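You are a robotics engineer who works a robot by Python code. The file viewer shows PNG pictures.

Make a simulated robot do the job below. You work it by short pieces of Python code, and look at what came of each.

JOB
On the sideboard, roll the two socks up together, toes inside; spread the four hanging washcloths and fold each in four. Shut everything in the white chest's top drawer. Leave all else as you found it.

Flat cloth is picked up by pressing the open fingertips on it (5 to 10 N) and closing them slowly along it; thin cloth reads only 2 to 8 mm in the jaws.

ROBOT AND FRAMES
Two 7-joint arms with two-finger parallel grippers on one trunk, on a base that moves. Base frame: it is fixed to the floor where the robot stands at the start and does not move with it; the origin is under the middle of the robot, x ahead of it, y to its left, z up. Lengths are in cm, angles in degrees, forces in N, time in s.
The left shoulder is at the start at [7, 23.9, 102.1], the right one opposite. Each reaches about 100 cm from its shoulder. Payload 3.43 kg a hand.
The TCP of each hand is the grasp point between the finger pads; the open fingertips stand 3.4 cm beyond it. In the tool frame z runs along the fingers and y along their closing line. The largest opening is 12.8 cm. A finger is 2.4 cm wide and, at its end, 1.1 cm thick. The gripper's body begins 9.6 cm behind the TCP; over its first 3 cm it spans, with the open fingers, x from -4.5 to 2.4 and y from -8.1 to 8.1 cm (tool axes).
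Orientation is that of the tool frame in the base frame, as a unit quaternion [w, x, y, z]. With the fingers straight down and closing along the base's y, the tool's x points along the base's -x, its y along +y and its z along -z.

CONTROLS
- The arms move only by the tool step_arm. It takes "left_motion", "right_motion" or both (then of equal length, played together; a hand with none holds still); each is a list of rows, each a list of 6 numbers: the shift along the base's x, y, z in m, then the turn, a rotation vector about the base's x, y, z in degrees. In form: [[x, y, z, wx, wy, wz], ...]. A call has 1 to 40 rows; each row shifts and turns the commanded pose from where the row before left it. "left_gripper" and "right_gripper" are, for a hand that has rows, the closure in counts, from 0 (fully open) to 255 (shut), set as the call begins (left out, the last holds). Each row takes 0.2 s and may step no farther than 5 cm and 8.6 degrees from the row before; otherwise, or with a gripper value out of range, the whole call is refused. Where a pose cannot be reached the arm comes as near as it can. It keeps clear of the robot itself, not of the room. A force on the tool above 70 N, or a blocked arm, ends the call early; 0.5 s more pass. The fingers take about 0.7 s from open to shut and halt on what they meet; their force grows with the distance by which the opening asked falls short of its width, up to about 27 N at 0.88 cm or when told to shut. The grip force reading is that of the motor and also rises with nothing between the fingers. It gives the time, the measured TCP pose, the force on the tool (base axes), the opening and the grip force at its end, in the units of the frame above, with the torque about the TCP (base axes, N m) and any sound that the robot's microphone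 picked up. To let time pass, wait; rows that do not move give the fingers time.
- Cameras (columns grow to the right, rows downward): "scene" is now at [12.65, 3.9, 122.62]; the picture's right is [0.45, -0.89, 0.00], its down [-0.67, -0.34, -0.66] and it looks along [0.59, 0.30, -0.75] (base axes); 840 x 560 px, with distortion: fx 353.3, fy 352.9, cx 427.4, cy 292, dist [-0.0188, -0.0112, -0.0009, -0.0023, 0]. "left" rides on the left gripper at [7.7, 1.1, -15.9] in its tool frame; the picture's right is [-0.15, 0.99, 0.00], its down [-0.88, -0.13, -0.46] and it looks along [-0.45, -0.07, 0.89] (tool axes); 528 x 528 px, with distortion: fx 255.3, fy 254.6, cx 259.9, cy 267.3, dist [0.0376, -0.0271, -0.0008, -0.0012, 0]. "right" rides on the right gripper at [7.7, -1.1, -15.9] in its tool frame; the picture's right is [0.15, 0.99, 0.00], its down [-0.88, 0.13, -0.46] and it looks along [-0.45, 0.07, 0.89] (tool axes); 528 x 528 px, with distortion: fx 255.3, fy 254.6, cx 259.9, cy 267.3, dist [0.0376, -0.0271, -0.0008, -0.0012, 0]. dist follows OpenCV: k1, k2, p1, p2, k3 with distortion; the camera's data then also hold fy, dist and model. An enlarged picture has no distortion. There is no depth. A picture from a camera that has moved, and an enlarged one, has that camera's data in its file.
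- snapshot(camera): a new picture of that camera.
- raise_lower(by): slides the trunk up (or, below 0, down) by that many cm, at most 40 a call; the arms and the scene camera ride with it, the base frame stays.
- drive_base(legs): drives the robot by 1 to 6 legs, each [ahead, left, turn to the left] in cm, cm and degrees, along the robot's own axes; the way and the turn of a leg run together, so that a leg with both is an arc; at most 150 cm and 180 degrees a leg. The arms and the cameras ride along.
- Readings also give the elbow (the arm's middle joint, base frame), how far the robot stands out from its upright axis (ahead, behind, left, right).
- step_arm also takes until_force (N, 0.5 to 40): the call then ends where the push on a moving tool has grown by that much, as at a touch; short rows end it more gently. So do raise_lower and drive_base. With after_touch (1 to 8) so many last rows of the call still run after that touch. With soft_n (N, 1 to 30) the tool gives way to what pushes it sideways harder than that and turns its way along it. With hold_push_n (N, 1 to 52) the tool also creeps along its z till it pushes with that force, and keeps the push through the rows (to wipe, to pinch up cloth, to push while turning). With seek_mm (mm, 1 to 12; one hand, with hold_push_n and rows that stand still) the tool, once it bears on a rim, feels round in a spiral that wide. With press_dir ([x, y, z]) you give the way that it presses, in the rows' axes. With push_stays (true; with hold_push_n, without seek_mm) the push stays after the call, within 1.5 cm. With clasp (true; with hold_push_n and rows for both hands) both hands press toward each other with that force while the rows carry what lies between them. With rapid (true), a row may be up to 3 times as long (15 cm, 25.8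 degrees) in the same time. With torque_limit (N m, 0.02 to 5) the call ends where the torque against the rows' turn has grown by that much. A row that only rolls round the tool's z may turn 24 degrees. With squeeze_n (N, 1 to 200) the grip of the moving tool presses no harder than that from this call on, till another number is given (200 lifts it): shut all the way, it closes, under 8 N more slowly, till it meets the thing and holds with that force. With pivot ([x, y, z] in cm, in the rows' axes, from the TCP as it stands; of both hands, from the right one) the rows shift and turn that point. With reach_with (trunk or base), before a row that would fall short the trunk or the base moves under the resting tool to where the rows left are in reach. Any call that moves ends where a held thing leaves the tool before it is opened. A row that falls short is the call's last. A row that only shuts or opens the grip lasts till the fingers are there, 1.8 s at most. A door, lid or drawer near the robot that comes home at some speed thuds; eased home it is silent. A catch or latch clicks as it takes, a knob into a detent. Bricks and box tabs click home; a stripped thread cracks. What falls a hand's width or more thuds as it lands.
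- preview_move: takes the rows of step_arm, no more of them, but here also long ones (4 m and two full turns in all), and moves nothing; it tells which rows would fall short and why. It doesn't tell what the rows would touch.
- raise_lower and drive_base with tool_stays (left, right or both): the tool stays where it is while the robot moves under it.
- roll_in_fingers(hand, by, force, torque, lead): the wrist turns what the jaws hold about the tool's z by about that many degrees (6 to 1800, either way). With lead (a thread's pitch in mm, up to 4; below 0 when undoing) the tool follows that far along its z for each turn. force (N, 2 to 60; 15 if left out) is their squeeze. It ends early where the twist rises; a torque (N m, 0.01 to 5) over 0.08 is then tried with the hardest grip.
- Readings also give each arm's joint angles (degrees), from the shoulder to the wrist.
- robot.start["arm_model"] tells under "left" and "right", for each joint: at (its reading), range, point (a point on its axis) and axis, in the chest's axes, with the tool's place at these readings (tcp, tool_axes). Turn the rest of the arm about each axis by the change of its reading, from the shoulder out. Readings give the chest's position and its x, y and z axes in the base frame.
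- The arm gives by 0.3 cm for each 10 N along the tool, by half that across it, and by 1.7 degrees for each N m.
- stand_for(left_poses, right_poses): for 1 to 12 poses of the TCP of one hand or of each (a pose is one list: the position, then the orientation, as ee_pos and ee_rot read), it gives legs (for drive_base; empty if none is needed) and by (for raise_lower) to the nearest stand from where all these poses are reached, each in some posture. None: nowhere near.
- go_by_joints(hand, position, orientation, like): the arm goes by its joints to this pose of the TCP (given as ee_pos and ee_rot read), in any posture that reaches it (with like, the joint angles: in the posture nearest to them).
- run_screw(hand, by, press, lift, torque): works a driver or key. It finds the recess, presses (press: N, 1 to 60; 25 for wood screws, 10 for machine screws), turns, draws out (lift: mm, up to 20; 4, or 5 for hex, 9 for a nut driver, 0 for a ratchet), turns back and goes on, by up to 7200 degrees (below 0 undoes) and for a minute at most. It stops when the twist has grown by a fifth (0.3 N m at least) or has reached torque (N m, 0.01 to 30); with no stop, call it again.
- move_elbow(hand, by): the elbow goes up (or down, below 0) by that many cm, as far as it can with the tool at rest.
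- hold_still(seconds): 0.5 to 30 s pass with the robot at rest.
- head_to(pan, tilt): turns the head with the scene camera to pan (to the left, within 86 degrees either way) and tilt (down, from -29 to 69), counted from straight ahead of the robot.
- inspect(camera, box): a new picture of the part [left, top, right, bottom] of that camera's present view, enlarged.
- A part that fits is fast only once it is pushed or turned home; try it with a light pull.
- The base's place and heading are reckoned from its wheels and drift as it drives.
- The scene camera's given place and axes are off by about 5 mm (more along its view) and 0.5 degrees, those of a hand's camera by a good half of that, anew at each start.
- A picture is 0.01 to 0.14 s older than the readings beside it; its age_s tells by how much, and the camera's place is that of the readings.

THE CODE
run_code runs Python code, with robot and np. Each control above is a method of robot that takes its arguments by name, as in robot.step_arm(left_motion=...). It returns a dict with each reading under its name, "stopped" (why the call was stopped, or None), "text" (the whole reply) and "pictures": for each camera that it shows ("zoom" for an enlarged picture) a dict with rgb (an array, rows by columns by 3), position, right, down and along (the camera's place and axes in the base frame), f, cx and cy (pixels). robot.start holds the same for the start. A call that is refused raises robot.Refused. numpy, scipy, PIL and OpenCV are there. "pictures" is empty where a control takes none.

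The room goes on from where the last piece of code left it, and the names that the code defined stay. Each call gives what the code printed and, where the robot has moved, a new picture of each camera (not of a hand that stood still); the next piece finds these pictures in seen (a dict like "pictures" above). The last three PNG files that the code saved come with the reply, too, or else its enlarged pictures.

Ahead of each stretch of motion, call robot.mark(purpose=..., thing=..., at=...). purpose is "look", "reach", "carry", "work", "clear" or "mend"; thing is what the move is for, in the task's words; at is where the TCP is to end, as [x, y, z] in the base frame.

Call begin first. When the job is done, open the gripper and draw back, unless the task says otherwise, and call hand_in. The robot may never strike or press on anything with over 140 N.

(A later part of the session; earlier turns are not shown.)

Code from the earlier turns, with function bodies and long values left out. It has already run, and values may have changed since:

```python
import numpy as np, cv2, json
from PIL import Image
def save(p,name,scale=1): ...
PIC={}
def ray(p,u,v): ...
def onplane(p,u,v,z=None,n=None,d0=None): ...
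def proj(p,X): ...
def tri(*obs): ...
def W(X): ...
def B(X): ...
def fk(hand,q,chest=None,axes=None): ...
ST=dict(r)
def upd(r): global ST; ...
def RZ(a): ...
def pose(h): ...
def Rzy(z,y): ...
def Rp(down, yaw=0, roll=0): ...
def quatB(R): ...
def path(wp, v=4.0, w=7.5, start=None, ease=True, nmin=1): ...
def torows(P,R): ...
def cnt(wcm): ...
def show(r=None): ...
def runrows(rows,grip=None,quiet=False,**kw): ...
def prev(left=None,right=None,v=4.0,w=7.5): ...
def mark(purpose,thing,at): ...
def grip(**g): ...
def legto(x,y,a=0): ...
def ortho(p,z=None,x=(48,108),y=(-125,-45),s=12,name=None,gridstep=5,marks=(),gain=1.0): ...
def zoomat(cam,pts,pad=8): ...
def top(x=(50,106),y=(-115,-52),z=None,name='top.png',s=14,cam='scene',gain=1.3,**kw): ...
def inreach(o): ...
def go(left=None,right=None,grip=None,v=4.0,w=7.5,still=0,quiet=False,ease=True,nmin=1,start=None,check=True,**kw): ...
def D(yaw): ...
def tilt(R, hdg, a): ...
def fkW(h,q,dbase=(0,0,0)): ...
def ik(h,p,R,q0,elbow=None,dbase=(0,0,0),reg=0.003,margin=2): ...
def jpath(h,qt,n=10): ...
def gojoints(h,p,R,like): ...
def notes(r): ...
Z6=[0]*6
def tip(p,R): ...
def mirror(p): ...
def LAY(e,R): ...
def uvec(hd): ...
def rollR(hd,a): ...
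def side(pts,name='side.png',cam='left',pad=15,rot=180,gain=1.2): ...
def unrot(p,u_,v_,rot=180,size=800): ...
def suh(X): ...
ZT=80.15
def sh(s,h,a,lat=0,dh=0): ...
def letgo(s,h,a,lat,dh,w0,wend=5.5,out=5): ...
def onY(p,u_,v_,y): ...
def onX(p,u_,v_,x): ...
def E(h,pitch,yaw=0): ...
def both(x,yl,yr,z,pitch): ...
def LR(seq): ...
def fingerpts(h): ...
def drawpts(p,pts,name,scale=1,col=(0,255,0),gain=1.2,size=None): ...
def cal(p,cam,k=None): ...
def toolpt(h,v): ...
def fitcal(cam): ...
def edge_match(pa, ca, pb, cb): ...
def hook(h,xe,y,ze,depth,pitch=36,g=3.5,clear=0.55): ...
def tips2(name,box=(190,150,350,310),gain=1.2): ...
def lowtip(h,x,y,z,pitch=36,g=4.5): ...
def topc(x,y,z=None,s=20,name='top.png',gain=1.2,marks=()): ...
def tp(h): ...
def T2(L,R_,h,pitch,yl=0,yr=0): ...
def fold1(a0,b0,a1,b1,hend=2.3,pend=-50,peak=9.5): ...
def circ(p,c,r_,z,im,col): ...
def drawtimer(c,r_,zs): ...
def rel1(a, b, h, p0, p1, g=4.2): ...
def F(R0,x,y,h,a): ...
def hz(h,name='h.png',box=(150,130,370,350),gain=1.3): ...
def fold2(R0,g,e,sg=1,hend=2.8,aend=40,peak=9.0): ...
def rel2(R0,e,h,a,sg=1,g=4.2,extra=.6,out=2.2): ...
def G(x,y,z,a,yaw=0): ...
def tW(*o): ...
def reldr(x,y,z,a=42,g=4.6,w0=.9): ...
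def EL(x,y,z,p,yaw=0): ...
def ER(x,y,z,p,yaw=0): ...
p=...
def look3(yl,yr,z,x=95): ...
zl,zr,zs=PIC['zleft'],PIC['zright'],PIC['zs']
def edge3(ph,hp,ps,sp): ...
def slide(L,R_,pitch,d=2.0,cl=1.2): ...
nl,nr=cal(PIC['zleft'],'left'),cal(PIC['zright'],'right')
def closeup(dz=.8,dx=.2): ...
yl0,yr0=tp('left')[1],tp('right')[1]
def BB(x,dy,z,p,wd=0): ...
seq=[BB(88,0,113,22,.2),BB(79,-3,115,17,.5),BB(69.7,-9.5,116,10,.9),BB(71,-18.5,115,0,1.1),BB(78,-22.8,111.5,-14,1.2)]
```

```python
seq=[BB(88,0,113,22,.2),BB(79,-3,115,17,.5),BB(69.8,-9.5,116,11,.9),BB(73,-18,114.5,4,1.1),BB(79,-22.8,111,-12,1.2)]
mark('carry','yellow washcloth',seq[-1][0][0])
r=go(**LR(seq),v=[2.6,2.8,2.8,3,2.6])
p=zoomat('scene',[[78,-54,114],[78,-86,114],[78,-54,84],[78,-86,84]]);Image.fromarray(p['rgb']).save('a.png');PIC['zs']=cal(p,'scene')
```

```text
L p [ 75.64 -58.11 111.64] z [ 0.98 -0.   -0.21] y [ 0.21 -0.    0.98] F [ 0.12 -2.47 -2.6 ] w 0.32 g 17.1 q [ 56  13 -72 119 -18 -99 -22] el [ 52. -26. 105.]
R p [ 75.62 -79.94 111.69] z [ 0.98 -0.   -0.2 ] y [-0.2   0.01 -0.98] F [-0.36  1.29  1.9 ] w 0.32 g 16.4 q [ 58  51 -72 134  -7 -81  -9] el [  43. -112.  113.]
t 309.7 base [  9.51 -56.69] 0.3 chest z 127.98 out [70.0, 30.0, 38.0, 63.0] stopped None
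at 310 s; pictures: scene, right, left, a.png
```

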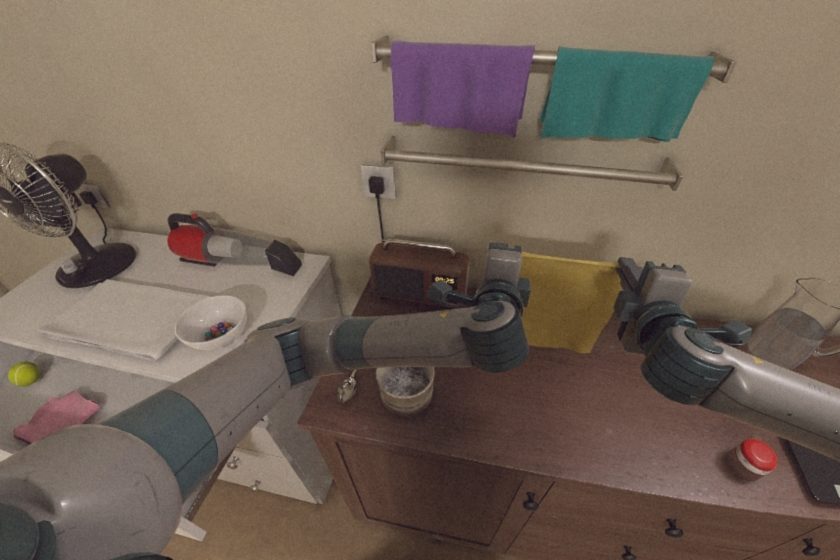

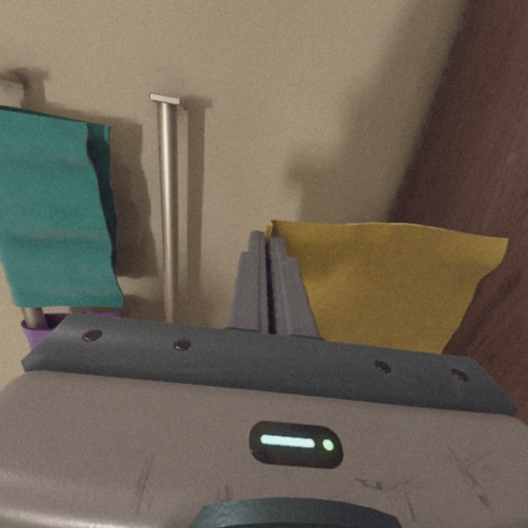

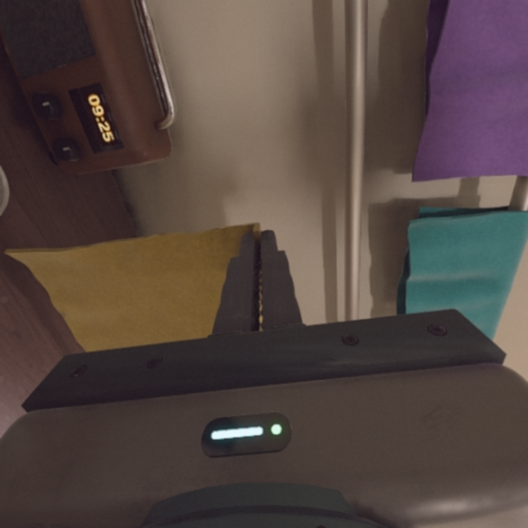

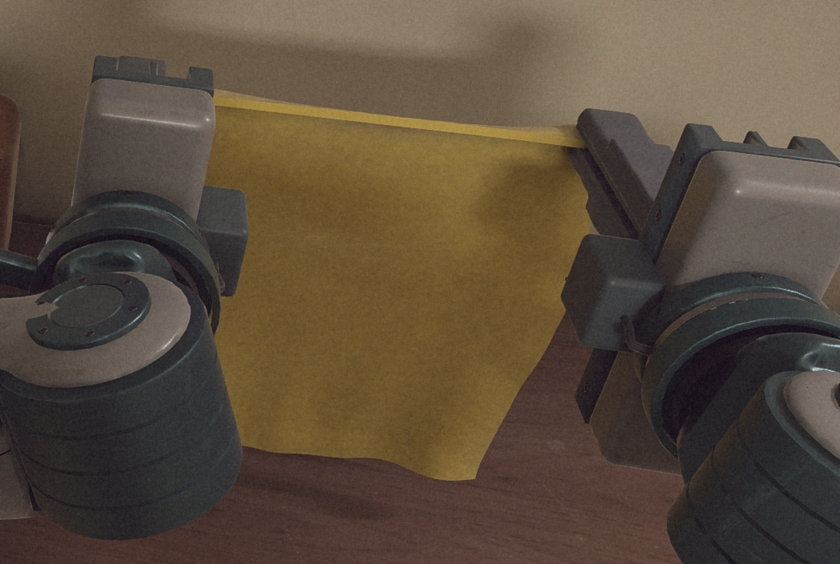

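```python
S={k:cal(robot.snapshot(camera=k)['pictures'][k],k) for k in ('scene','left','right')}
print(tW((S['right'],507,239),(PIC['zs'],476,479)),onY(S['left'],5,252,-56.6))
print('cup rim', W(onplane(S['left'],9,192,z=85)))
print(tp('left'),tp('right'))
```

```text
(array([ 79.1, -81.9,  85.2]), [0.47, 0.47]) [ 77.44 -56.6   86.01]
cup rim [ 81.35 -51.61  85.  ]
[ 78.97 -58.11 110.94] [ 78.95 -79.95 111.  ]
at 312 s; pictures: none, as the robot has not moved
```

```python
def laydown(yl,yr,L,xe=56.6):
    z0=ZT+L
    return [both(xe+L+2.8,yl,yr,z0+1.7,-22),both(xe+L-.2,yl,yr,z0-.8,-26),both(xe+3.4,yl,yr,84.3,-51),both(xe,yl,yr,82.1,-55)]
yl,yr=-58.5,-80.1
seq=laydown(yl,yr,25.5)
mark('work','spread yellow washcloth',seq[-1][0][0])
r=go(**LR(seq),v=[2.2,1.5,2.6,1.5])
raw=topc((50,86),(-87,-51))
```

```text
L p [ 54.61 -58.47  84.98] z [ 0.58  0.   -0.82] y [ 0.82 -0.    0.58] F [-0.72 -2.61 -3.9 ] w 0.32 g 16.2 q [  32   12  -76  124   -1 -111  -15] el [ 39. -27.  92.]
R p [ 54.63 -80.02  84.96] z [ 0.57  0.   -0.82] y [-0.82  0.   -0.57] F [0.41 1.55 1.6 ] w 0.32 g 16.7 q [ 42  54 -85 140  10 -87  -3] el [  36. -113.  107.]
t 317.3 base [  9.51 -56.69] 0.3 chest z 127.96 out [48.0, 30.0, 38.0, 64.0] stopped None
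at 317 s; pictures: scene, right, left, top.png
```

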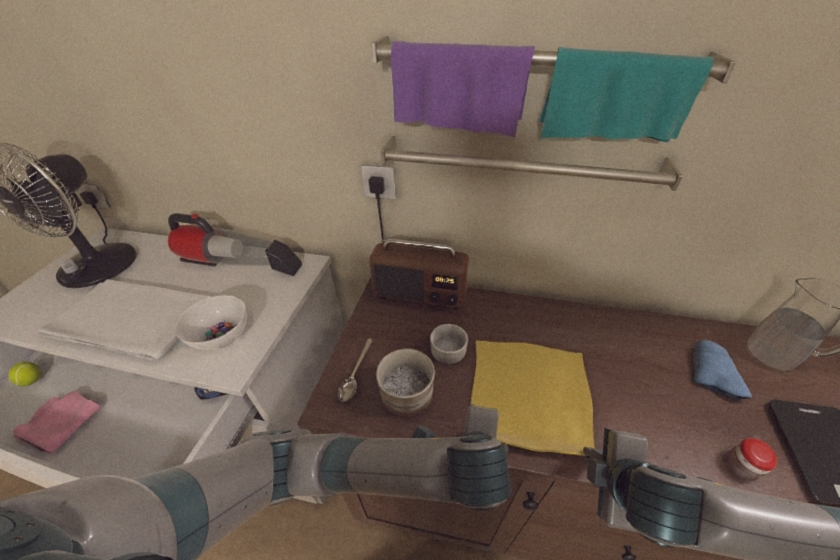

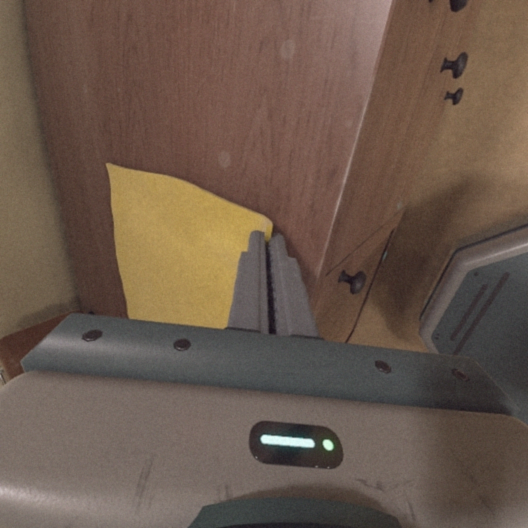

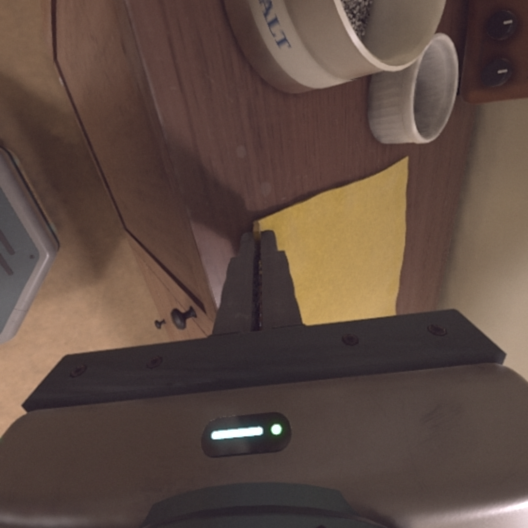

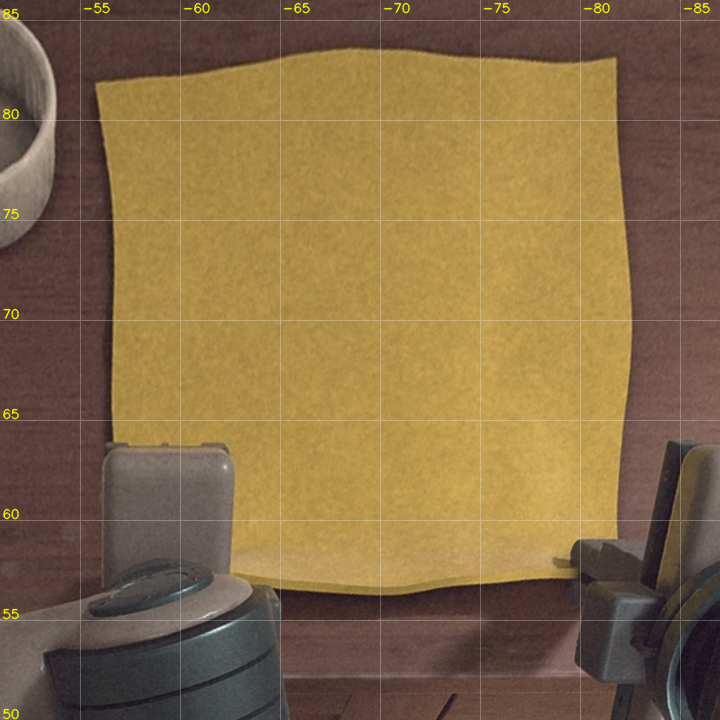

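```python
def tofar(yl,yr,gl,gr,xe=56.6):
    s1=[both(xe-.3,yl,yr,82.6,-55)]
    s2=[both(xe-.8,yl,yr,85.5,-57),T2((66,(yl+gl[1])/2),(66,(yr+gr[1])/2),9.5,-70),T2(gl,gr,4.0,-88),T2(gl,gr,2.0,-90)]
    return s1,s2
gl,gr=(81.0,-58.0),(81.8,-79.9)
s1,s2=tofar(yl,yr,gl,gr)
r=prev(**LR(s1+s2));assert 'every row' in r['text']
q=np.array(ST['left_joint angles'])
for s in s2:
    q,e,el=ik('left',*s[0],q);print(q,e,el)
```

```text
11 rows: every row is in reach
[  50.4   13.2  -89.6  127.7   19.1 -113.     7.2] 0.01 [ 49. -26. 101.]
[  58.    13.9  -73.4  111.4   42.1 -105.5   -7.7] 0.0 [ 53. -26. 106.]
[ 64.3   2.1 -66.   57.9  55.  -92.4 -41.4] 0.0 [ 56. -34. 111.]
[ 63.9   0.4 -66.1  52.5  55.5 -90.9 -44.2] 0.0 [ 56. -36. 110.]
at 317 s; pictures: scene
```

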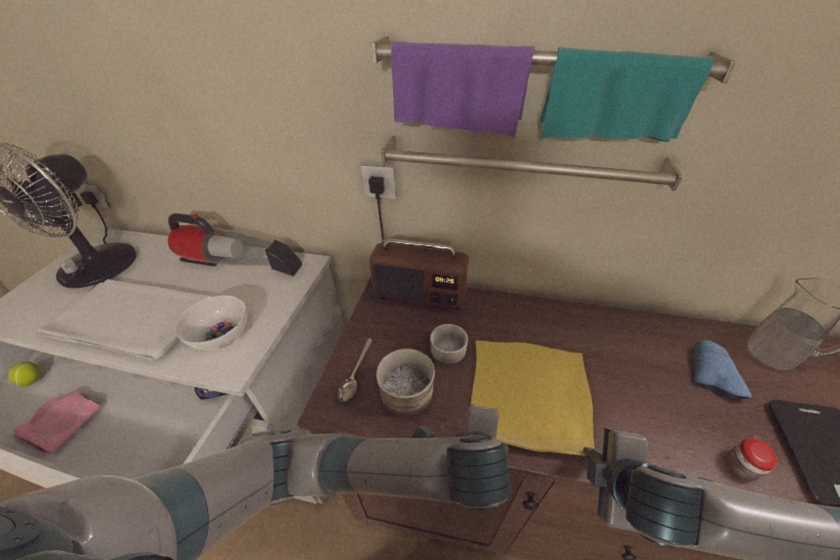

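```python
mark('clear','yellow washcloth',s1[-1][0][0])
r=go(**LR(s1),grip={'left':4.2,'right':4.2},nmin=2,still=1,quiet=True)
mark('reach','yellow washcloth',s2[-1][0][0])
r=go(**LR(s2),v=[3,4,4,2])
raw=topc((50,86),(-87,-51))
tips2('t.png',box=(170,150,350,330))
```

```text
L p [ 81.05 -57.9   85.56] z [ 0.01 -0.   -1.  ] y [ 1.   -0.    0.01] F [-2.15 -3.14 -4.3 ] w 4.2 g 0.1 q [ 68   3 -78  55  66 -86 -40] el [ 57. -34. 113.]
R p [ 81.8  -79.84  85.52] z [ 0.    0.01 -1.  ] y [-1. -0. -0.] F [0.51 2.04 0.9 ] w 4.2 g 0.1 q [ 66  28 -74  69  69 -86 -52] el [ 53. -98. 113.]
t 321.2 base [  9.51 -56.69] 0.3 chest z 127.94 out [78.0, 30.0, 31.0, 50.0] stopped None
at 321 s; pictures: scene, right, left, top.png, t.png
```

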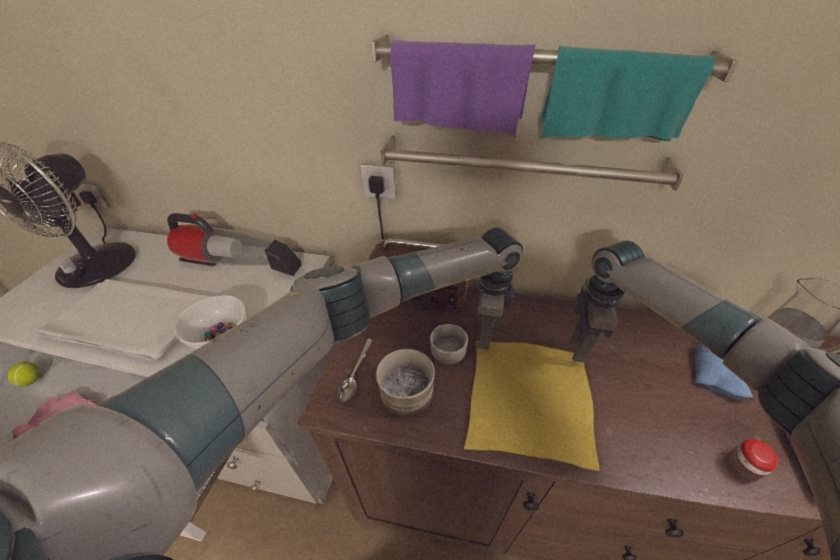

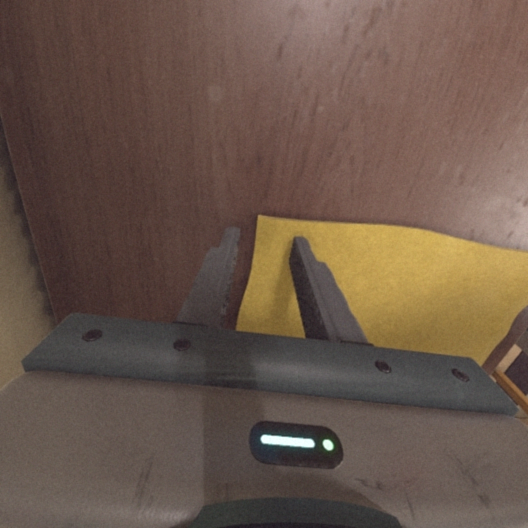

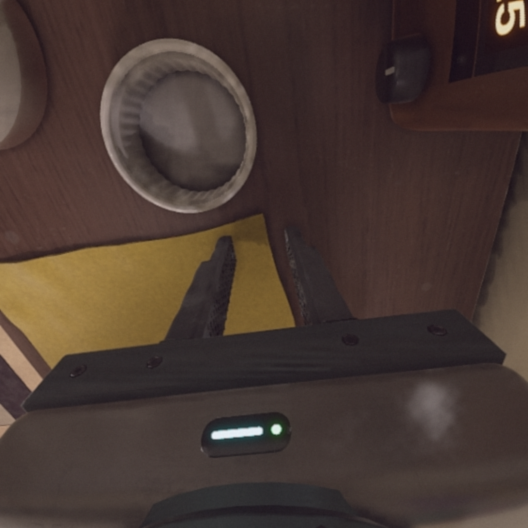

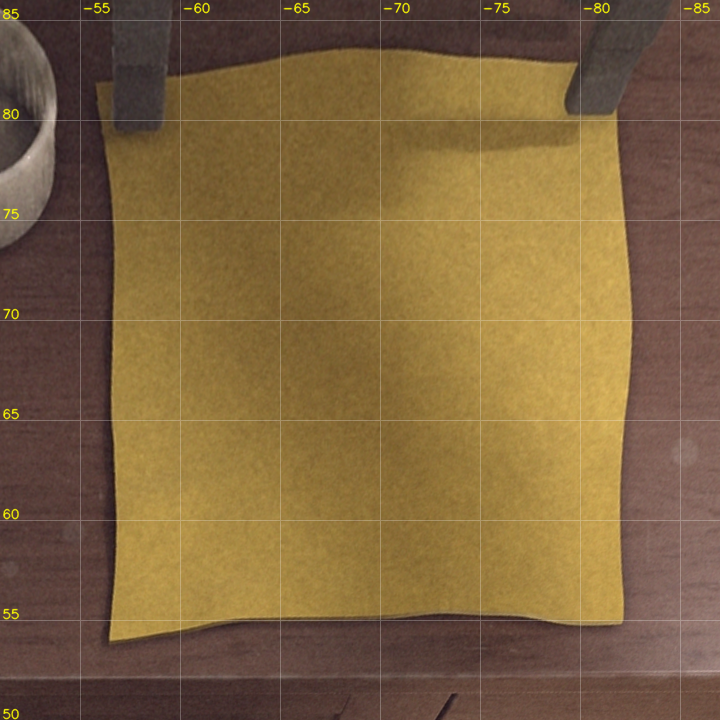

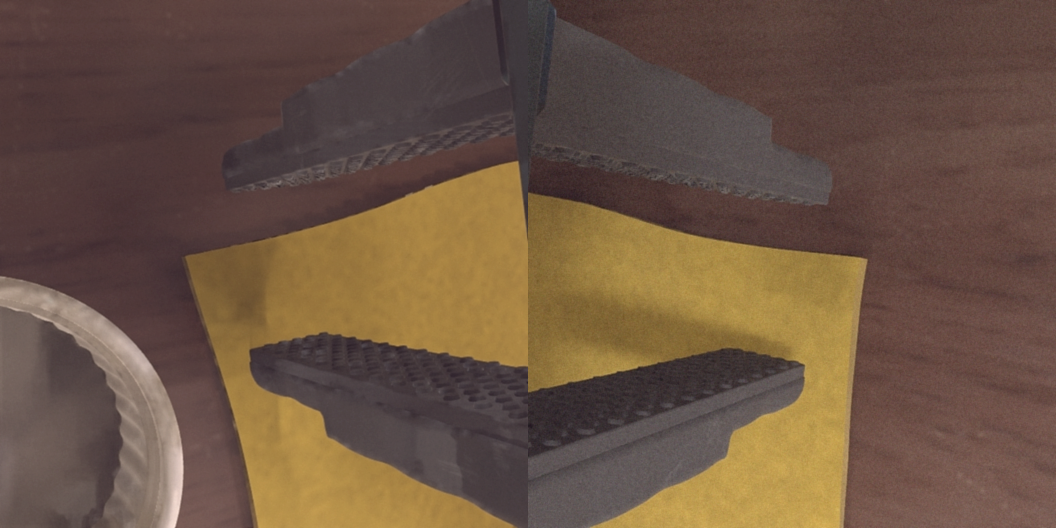

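```python
def pinch2(gl,gr,thing):
    s=[T2(gl,gr,0.4,-90)]
    mark('reach',thing,s[-1][0][0])
    go(**LR(s),v=1.5,quiet=True)
    runrows({'left':[Z6]*2,'right':[Z6]*2},hold_push_n=5,quiet=True)
    return runrows({'left':[Z6]*6,'right':[Z6]*6},{'left':0,'right':0},hold_push_n=5,squeeze_n=20)
r=pinch2(gl,gr,'yellow washcloth')
raw=topc((50,86),(-87,-51))
tips2('t.png',box=(210,190,320,300),gain=1.4)
```

```text
L p [ 80.96 -58.16  83.71] z [-0.01 -0.   -1.  ] y [ 1.   -0.   -0.01] F [-4.88 -3.01  5.2 ] w 0.45 g 16.7 q [ 67   1 -78  51  65 -85 -42] el [ 56. -35. 112.]
R p [ 81.75 -79.87  83.74] z [ 0. -0. -1.] y [-1. -0. -0.] F [0.07 2.43 4.7 ] w 0.45 g 17.4 q [ 66  28 -76  67  69 -84 -52] el [ 53. -98. 112.]
t 326.1 base [  9.51 -56.69] 0.3 chest z 127.98 out [78.0, 30.0, 30.0, 50.0] stopped None
at 326 s; pictures: scene, right, left, top.png, t.png
```

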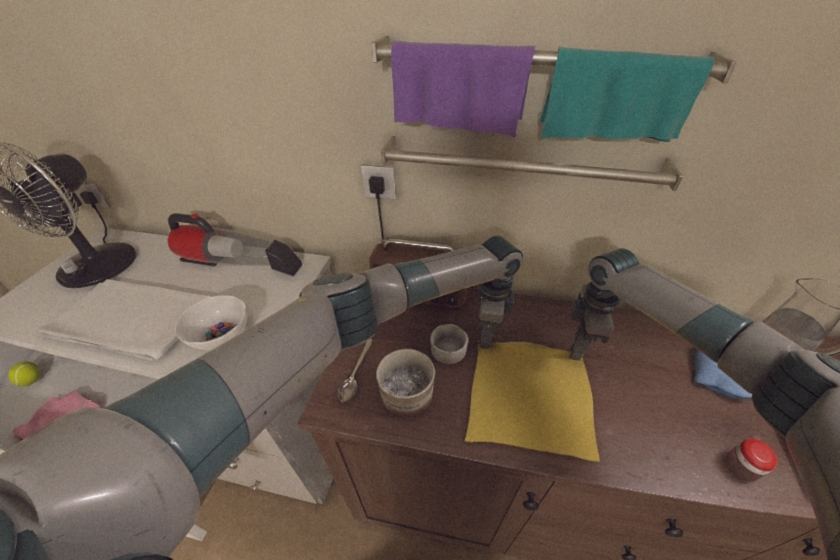

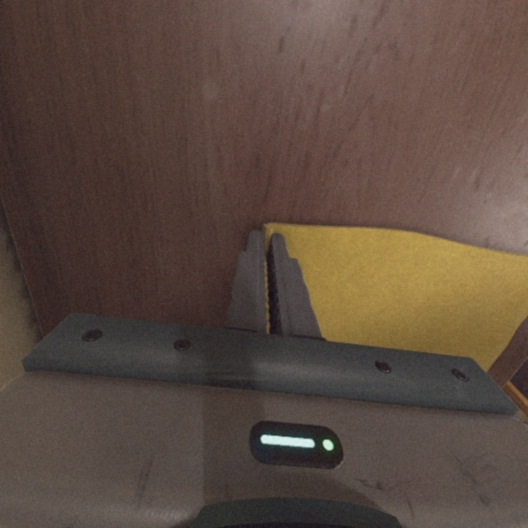

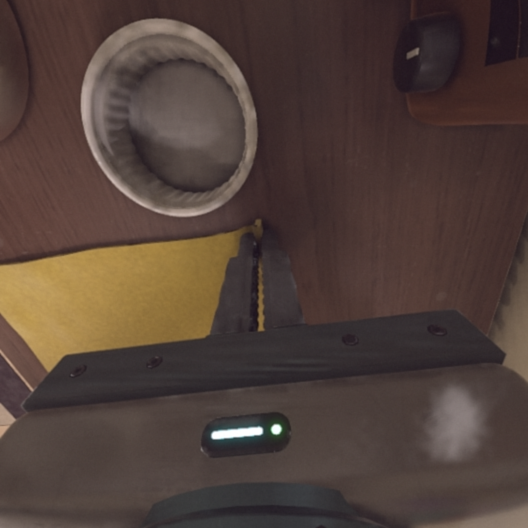

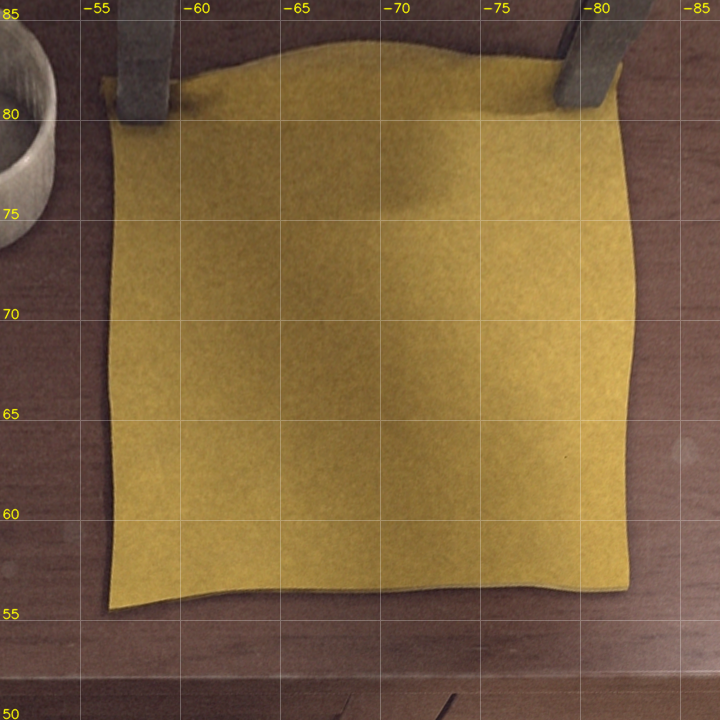

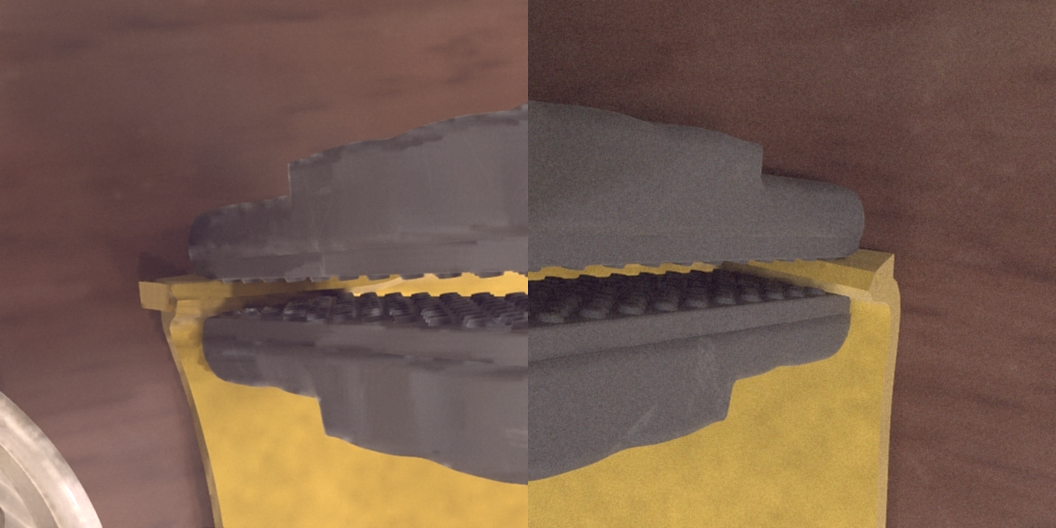

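```python
e1,e2=(58.4,-58.6),(59.2,-80.4)
seq=fold1(gl,gr,e1,e2)
mark('work','fold yellow washcloth',seq[-1][0][0])
r=go(**LR(seq),v=[2,3,3,1.5])
raw=topc((50,80),(-87,-51))
tips2('t.png',box=(170,150,350,330))
```

```text
L p [ 56.2  -58.49  84.63] z [ 0.65 -0.   -0.76] y [0.76 0.   0.65] F [-0.96 -2.77 -3.6 ] w 0.45 g 16.1 q [  55   13 -102  123   12 -106   15] el [ 51. -26. 103.]
R p [ 57.03 -80.39  84.91] z [ 0.64 -0.   -0.77] y [-0.77  0.   -0.64] F [0.15 1.8  1.3 ] w 0.42 g 16.2 q [ 41  54 -85 137   5 -84  -3] el [  36. -113.  107.]
t 329.5 base [  9.51 -56.69] 0.3 chest z 128.0 out [50.0, 30.0, 38.0, 64.0] stopped None
at 329 s; pictures: scene, right, left, top.png, t.png
```

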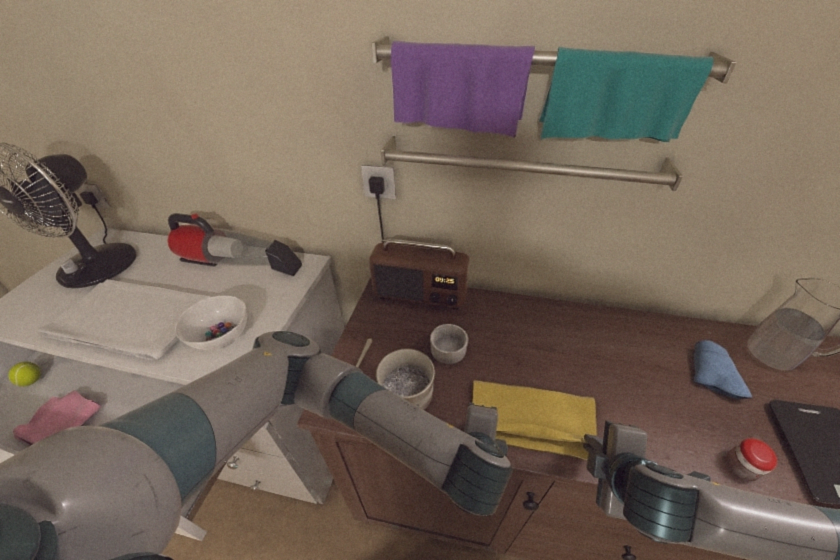

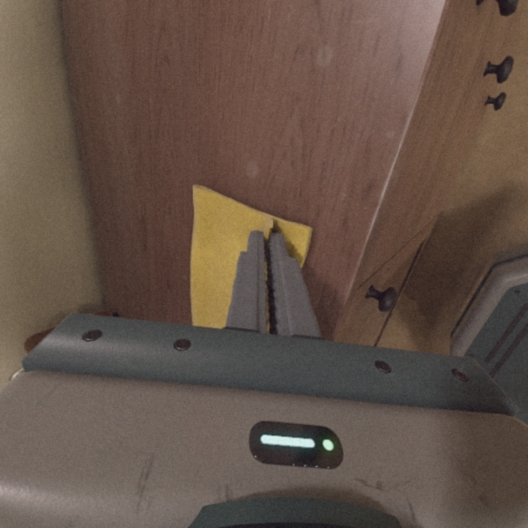

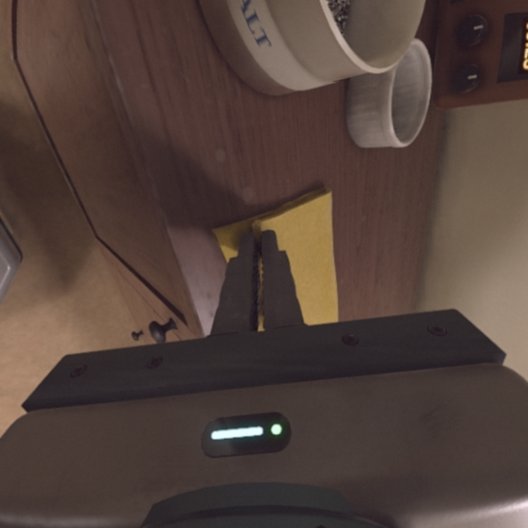

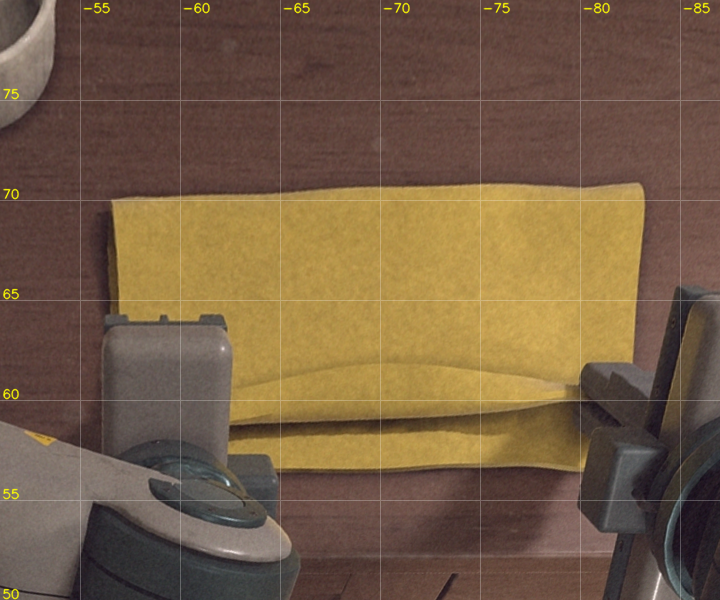

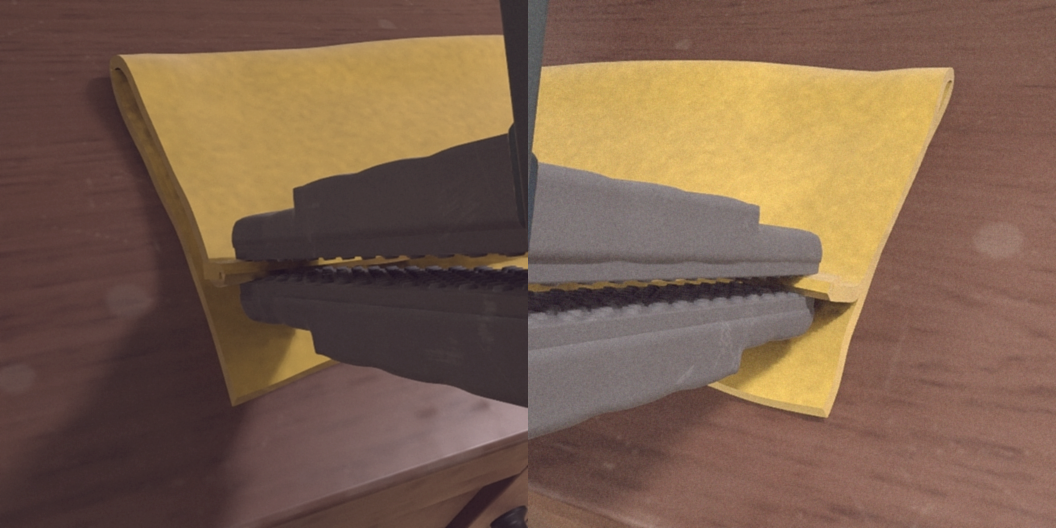

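```python
def tofold2(e1,e2,g2):
    s1,_=rel1(e1,e2,2.3,-50,-44)
    a,b=np.array(e1),np.array(e2);dx=np.array([1,0])
    s2=[T2(a-dx*1.7,b-dx*1.7,4.4,-52),T2(a-dx*2.6,b-dx*2.6,8.5,-66)]
    y=g2[1]
    L=[tip([58,y+9.5,ZT+15],tilt(D(-125),0,8)),tip([59,y+17.5,ZT+17],D(-165)),tip([59,y+18.5,ZT+17],D(-180))]
    R_=[tip([59,y-13,ZT+9.5],tilt(D(55),0,10)),tip([62,y-1.7,ZT+6],D(10)),F(D(0),*g2,3,-5)]
    return s1,s2,L,R_
g2=(62.7,-58.3)
s1,s2,L,R_=tofold2(e1,e2,g2)
r=prev(left=[s[0] for s in s1+s2]+L,right=[s[1] for s in s1+s2]+R_);assert 'every row' in r['text']
mark('clear','yellow washcloth',s2[-1][1][0])
r=go(**LR(s1),grip={'left':4.2,'right':4.2},nmin=2,still=1,quiet=True)
r=go(**LR(s2),v=[1.8,3],ease=False,quiet=True)
mark('reach','yellow washcloth',R_[-1][0])
r=go(left=L,right=R_,v=[4,4,3],w=8,grip={'left':4.6,'right':4.6})
raw=topc((50,80),(-87,-51))
hz('right')
```

```text
19 rows: every row is in reach
L p [ 58.98 -39.88 100.57] z [ 0. -0. -1.] y [-0. -1.  0.] F [-2.93 -4.52 -5.8 ] w 4.65 g 0.0 q [ 86  41 -91 124  85 -88 -98] el [ 51.  -7. 126.]
R p [ 62.63 -57.97  86.6 ] z [-0.01 -0.09 -1.  ] y [-0.    1.   -0.09] F [0.02 0.1  0.3 ] w 4.62 g 0.1 q [  62   15  -81  100   63 -100   81] el [ 54. -89. 109.]
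t 337.0 base [  9.51 -56.69] 0.3 chest z 127.99 out [60.0, 30.0, 57.0, 39.0] stopped None
at 337 s; pictures: scene, right, left, top.png, h.png
```

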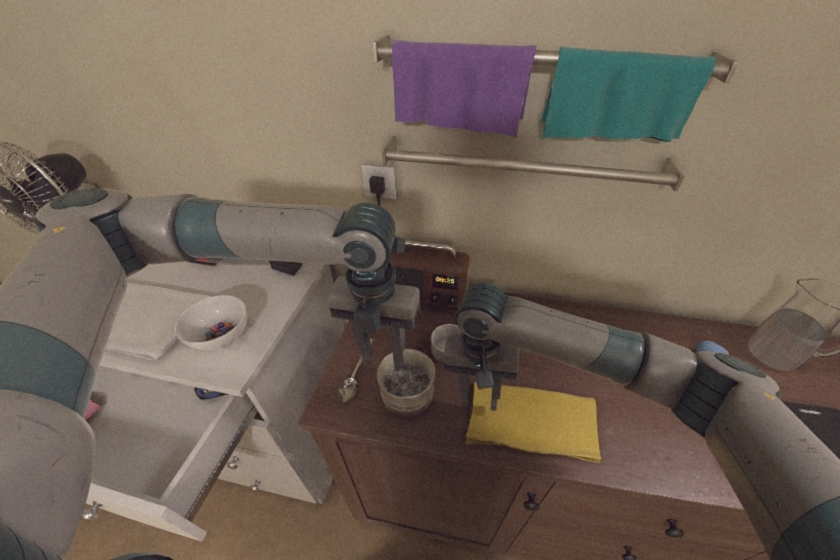

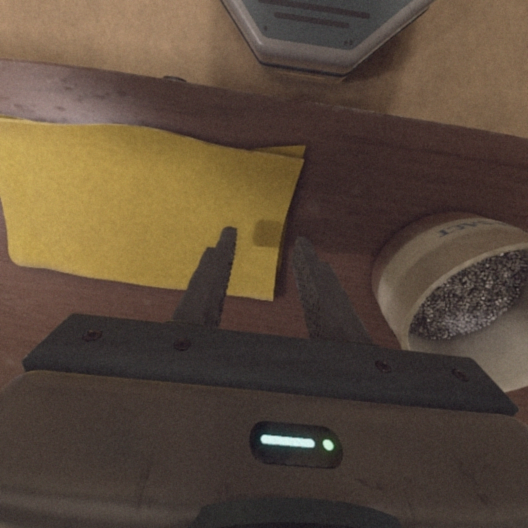

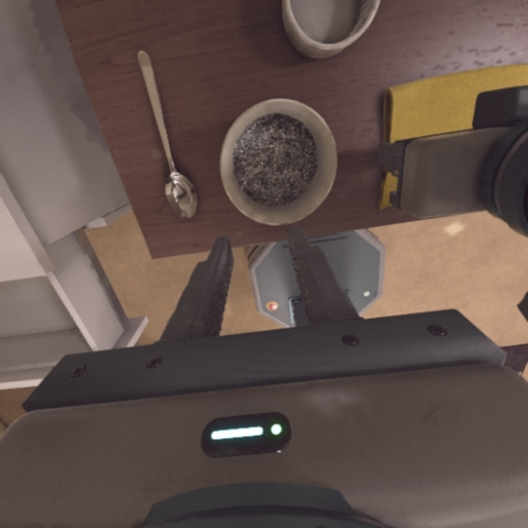

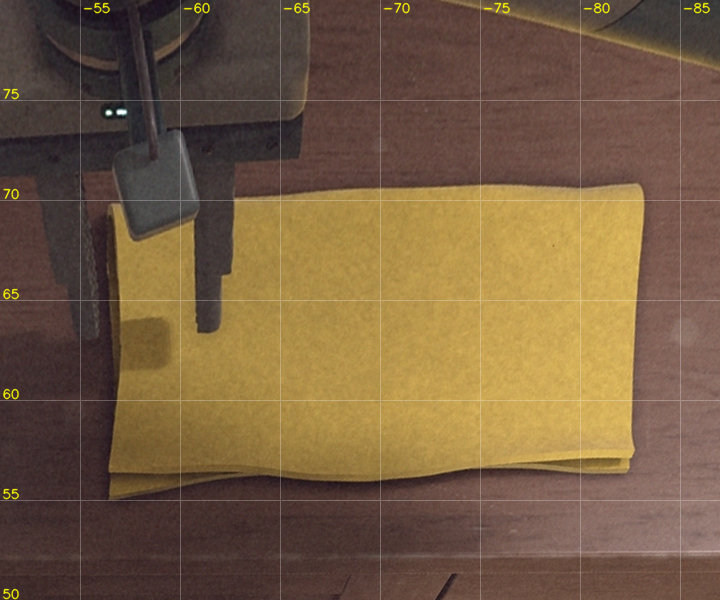

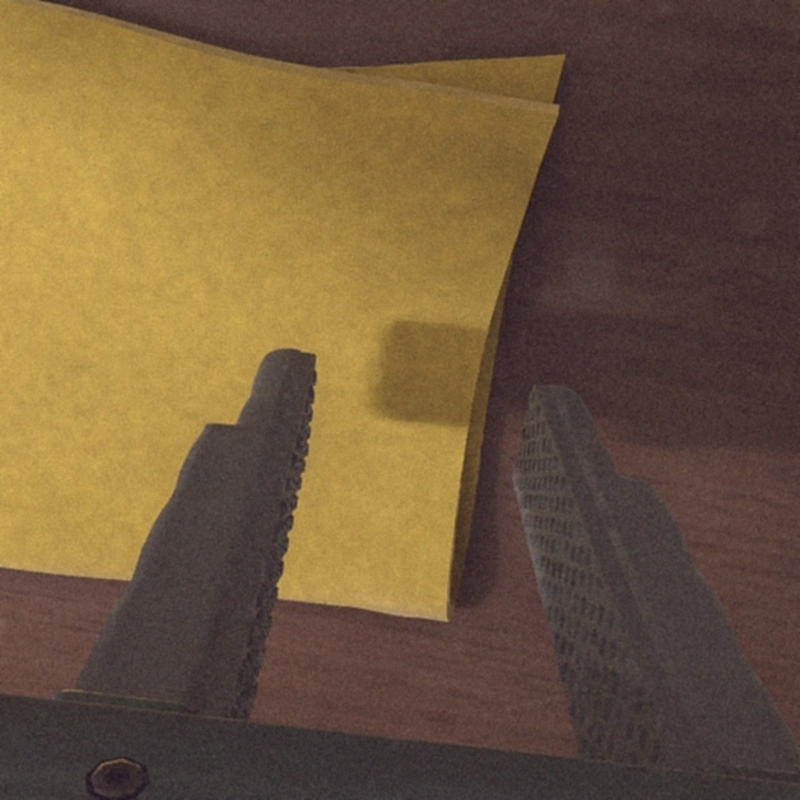

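```python
def pinch1(h,s,thing,v=1.5):
    mark('reach',thing,s[-1][0])
    go(**{h:s},v=v,quiet=True)
    runrows({h:[Z6]*2},hold_push_n=5,quiet=True)
    return runrows({h:[Z6]*6},{h:0},hold_push_n=5,squeeze_n=20)
g2=(62.6,-58.2)
r=pinch1('right',[F(D(0),*g2,0.5,-5)],'yellow washcloth')
raw=topc((50,80),(-87,-51))
hz('right',box=(200,170,330,300))
```

```text
L p [ 58.96 -39.87 100.58] z [ 0. -0. -1.] y [ 0. -1.  0.] F [-3.23 -4.46 -5.8 ] w 4.65 g 0.1 q [ 86  41 -91 124  85 -88 -98] el [ 51.  -7. 126.]
R p [ 62.63 -57.89  83.93] z [ 0.   -0.09 -1.  ] y [-0.    1.   -0.09] F [-0.35 -1.26  5.4 ] w 1.23 g 15.4 q [ 60  15 -82  98  60 -98  80] el [ 54. -89. 108.]
t 341.3 base [  9.51 -56.69] 0.3 chest z 127.99 out [59.0, 30.0, 57.0, 38.0] stopped None
at 341 s; pictures: scene, right, top.png, h.png
```

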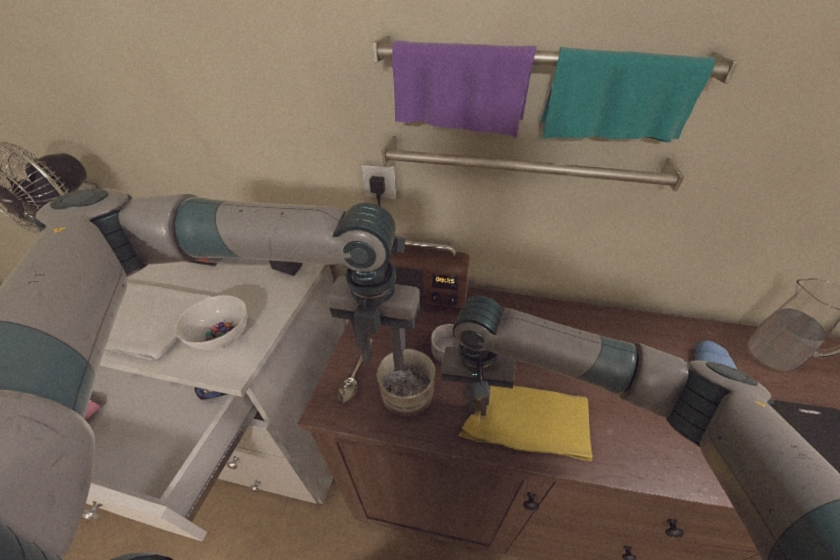

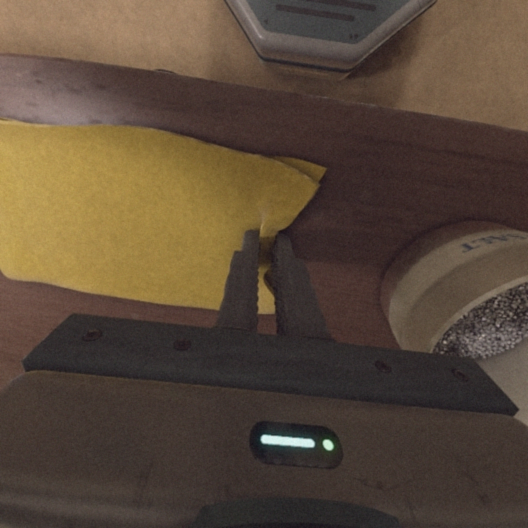

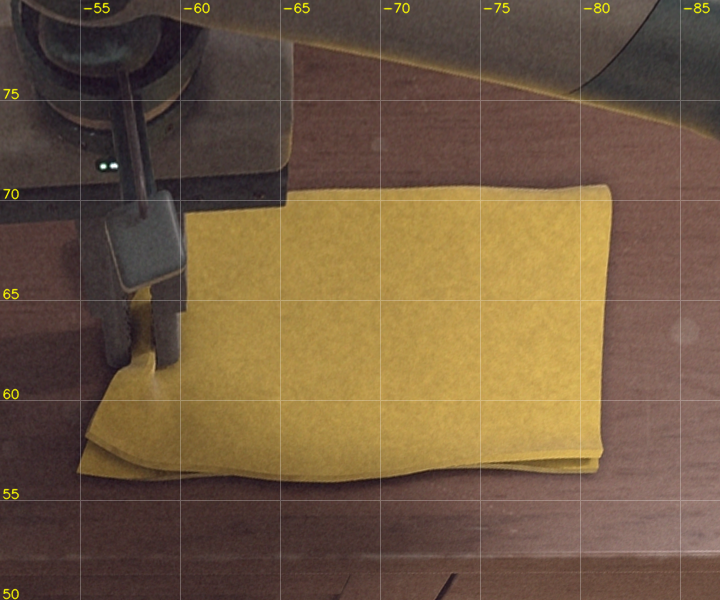

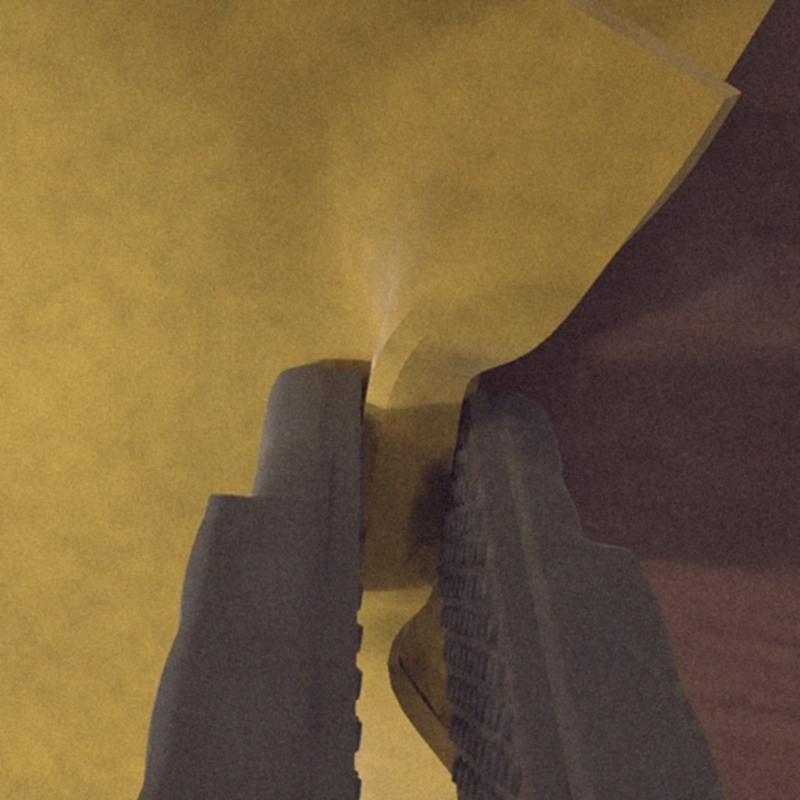

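```python
e3=(63.3,-77.9)
seq=fold2(D(0),g2,e3,hend=2.9,aend=46)
mark('work','fold yellow washcloth',seq[-1][0])
r=go(right=seq,v=[2.2,2.5,2.5,2.5,1.5])
raw=topc((52,76),(-88,-62),z=ZT+1.0,s=32)
hz('right',box=(170,110,390,330))
```

```text
L p [ 58.98 -39.99 100.62] z [ 0. -0. -1.] y [ 0. -1.  0.] F [-3.23 -4.46 -5.6 ] w 4.65 g 0.1 q [ 86  41 -91 124  85 -88 -98] el [ 51.  -7. 126.]
R p [ 63.3  -80.3   85.28] z [ 0.01  0.72 -0.69] y [0.01 0.69 0.72] F [ 0.55  0.2  -0.8 ] w 1.15 g 14.9 q [ 36  55 -54  98 103 -59  22] el [  34. -114.  108.]
t 345.3 base [  9.51 -56.69] 0.3 chest z 128.01 out [59.0, 30.0, 56.0, 66.0] stopped None
at 345 s; pictures: scene, right, top.png, h.png
```

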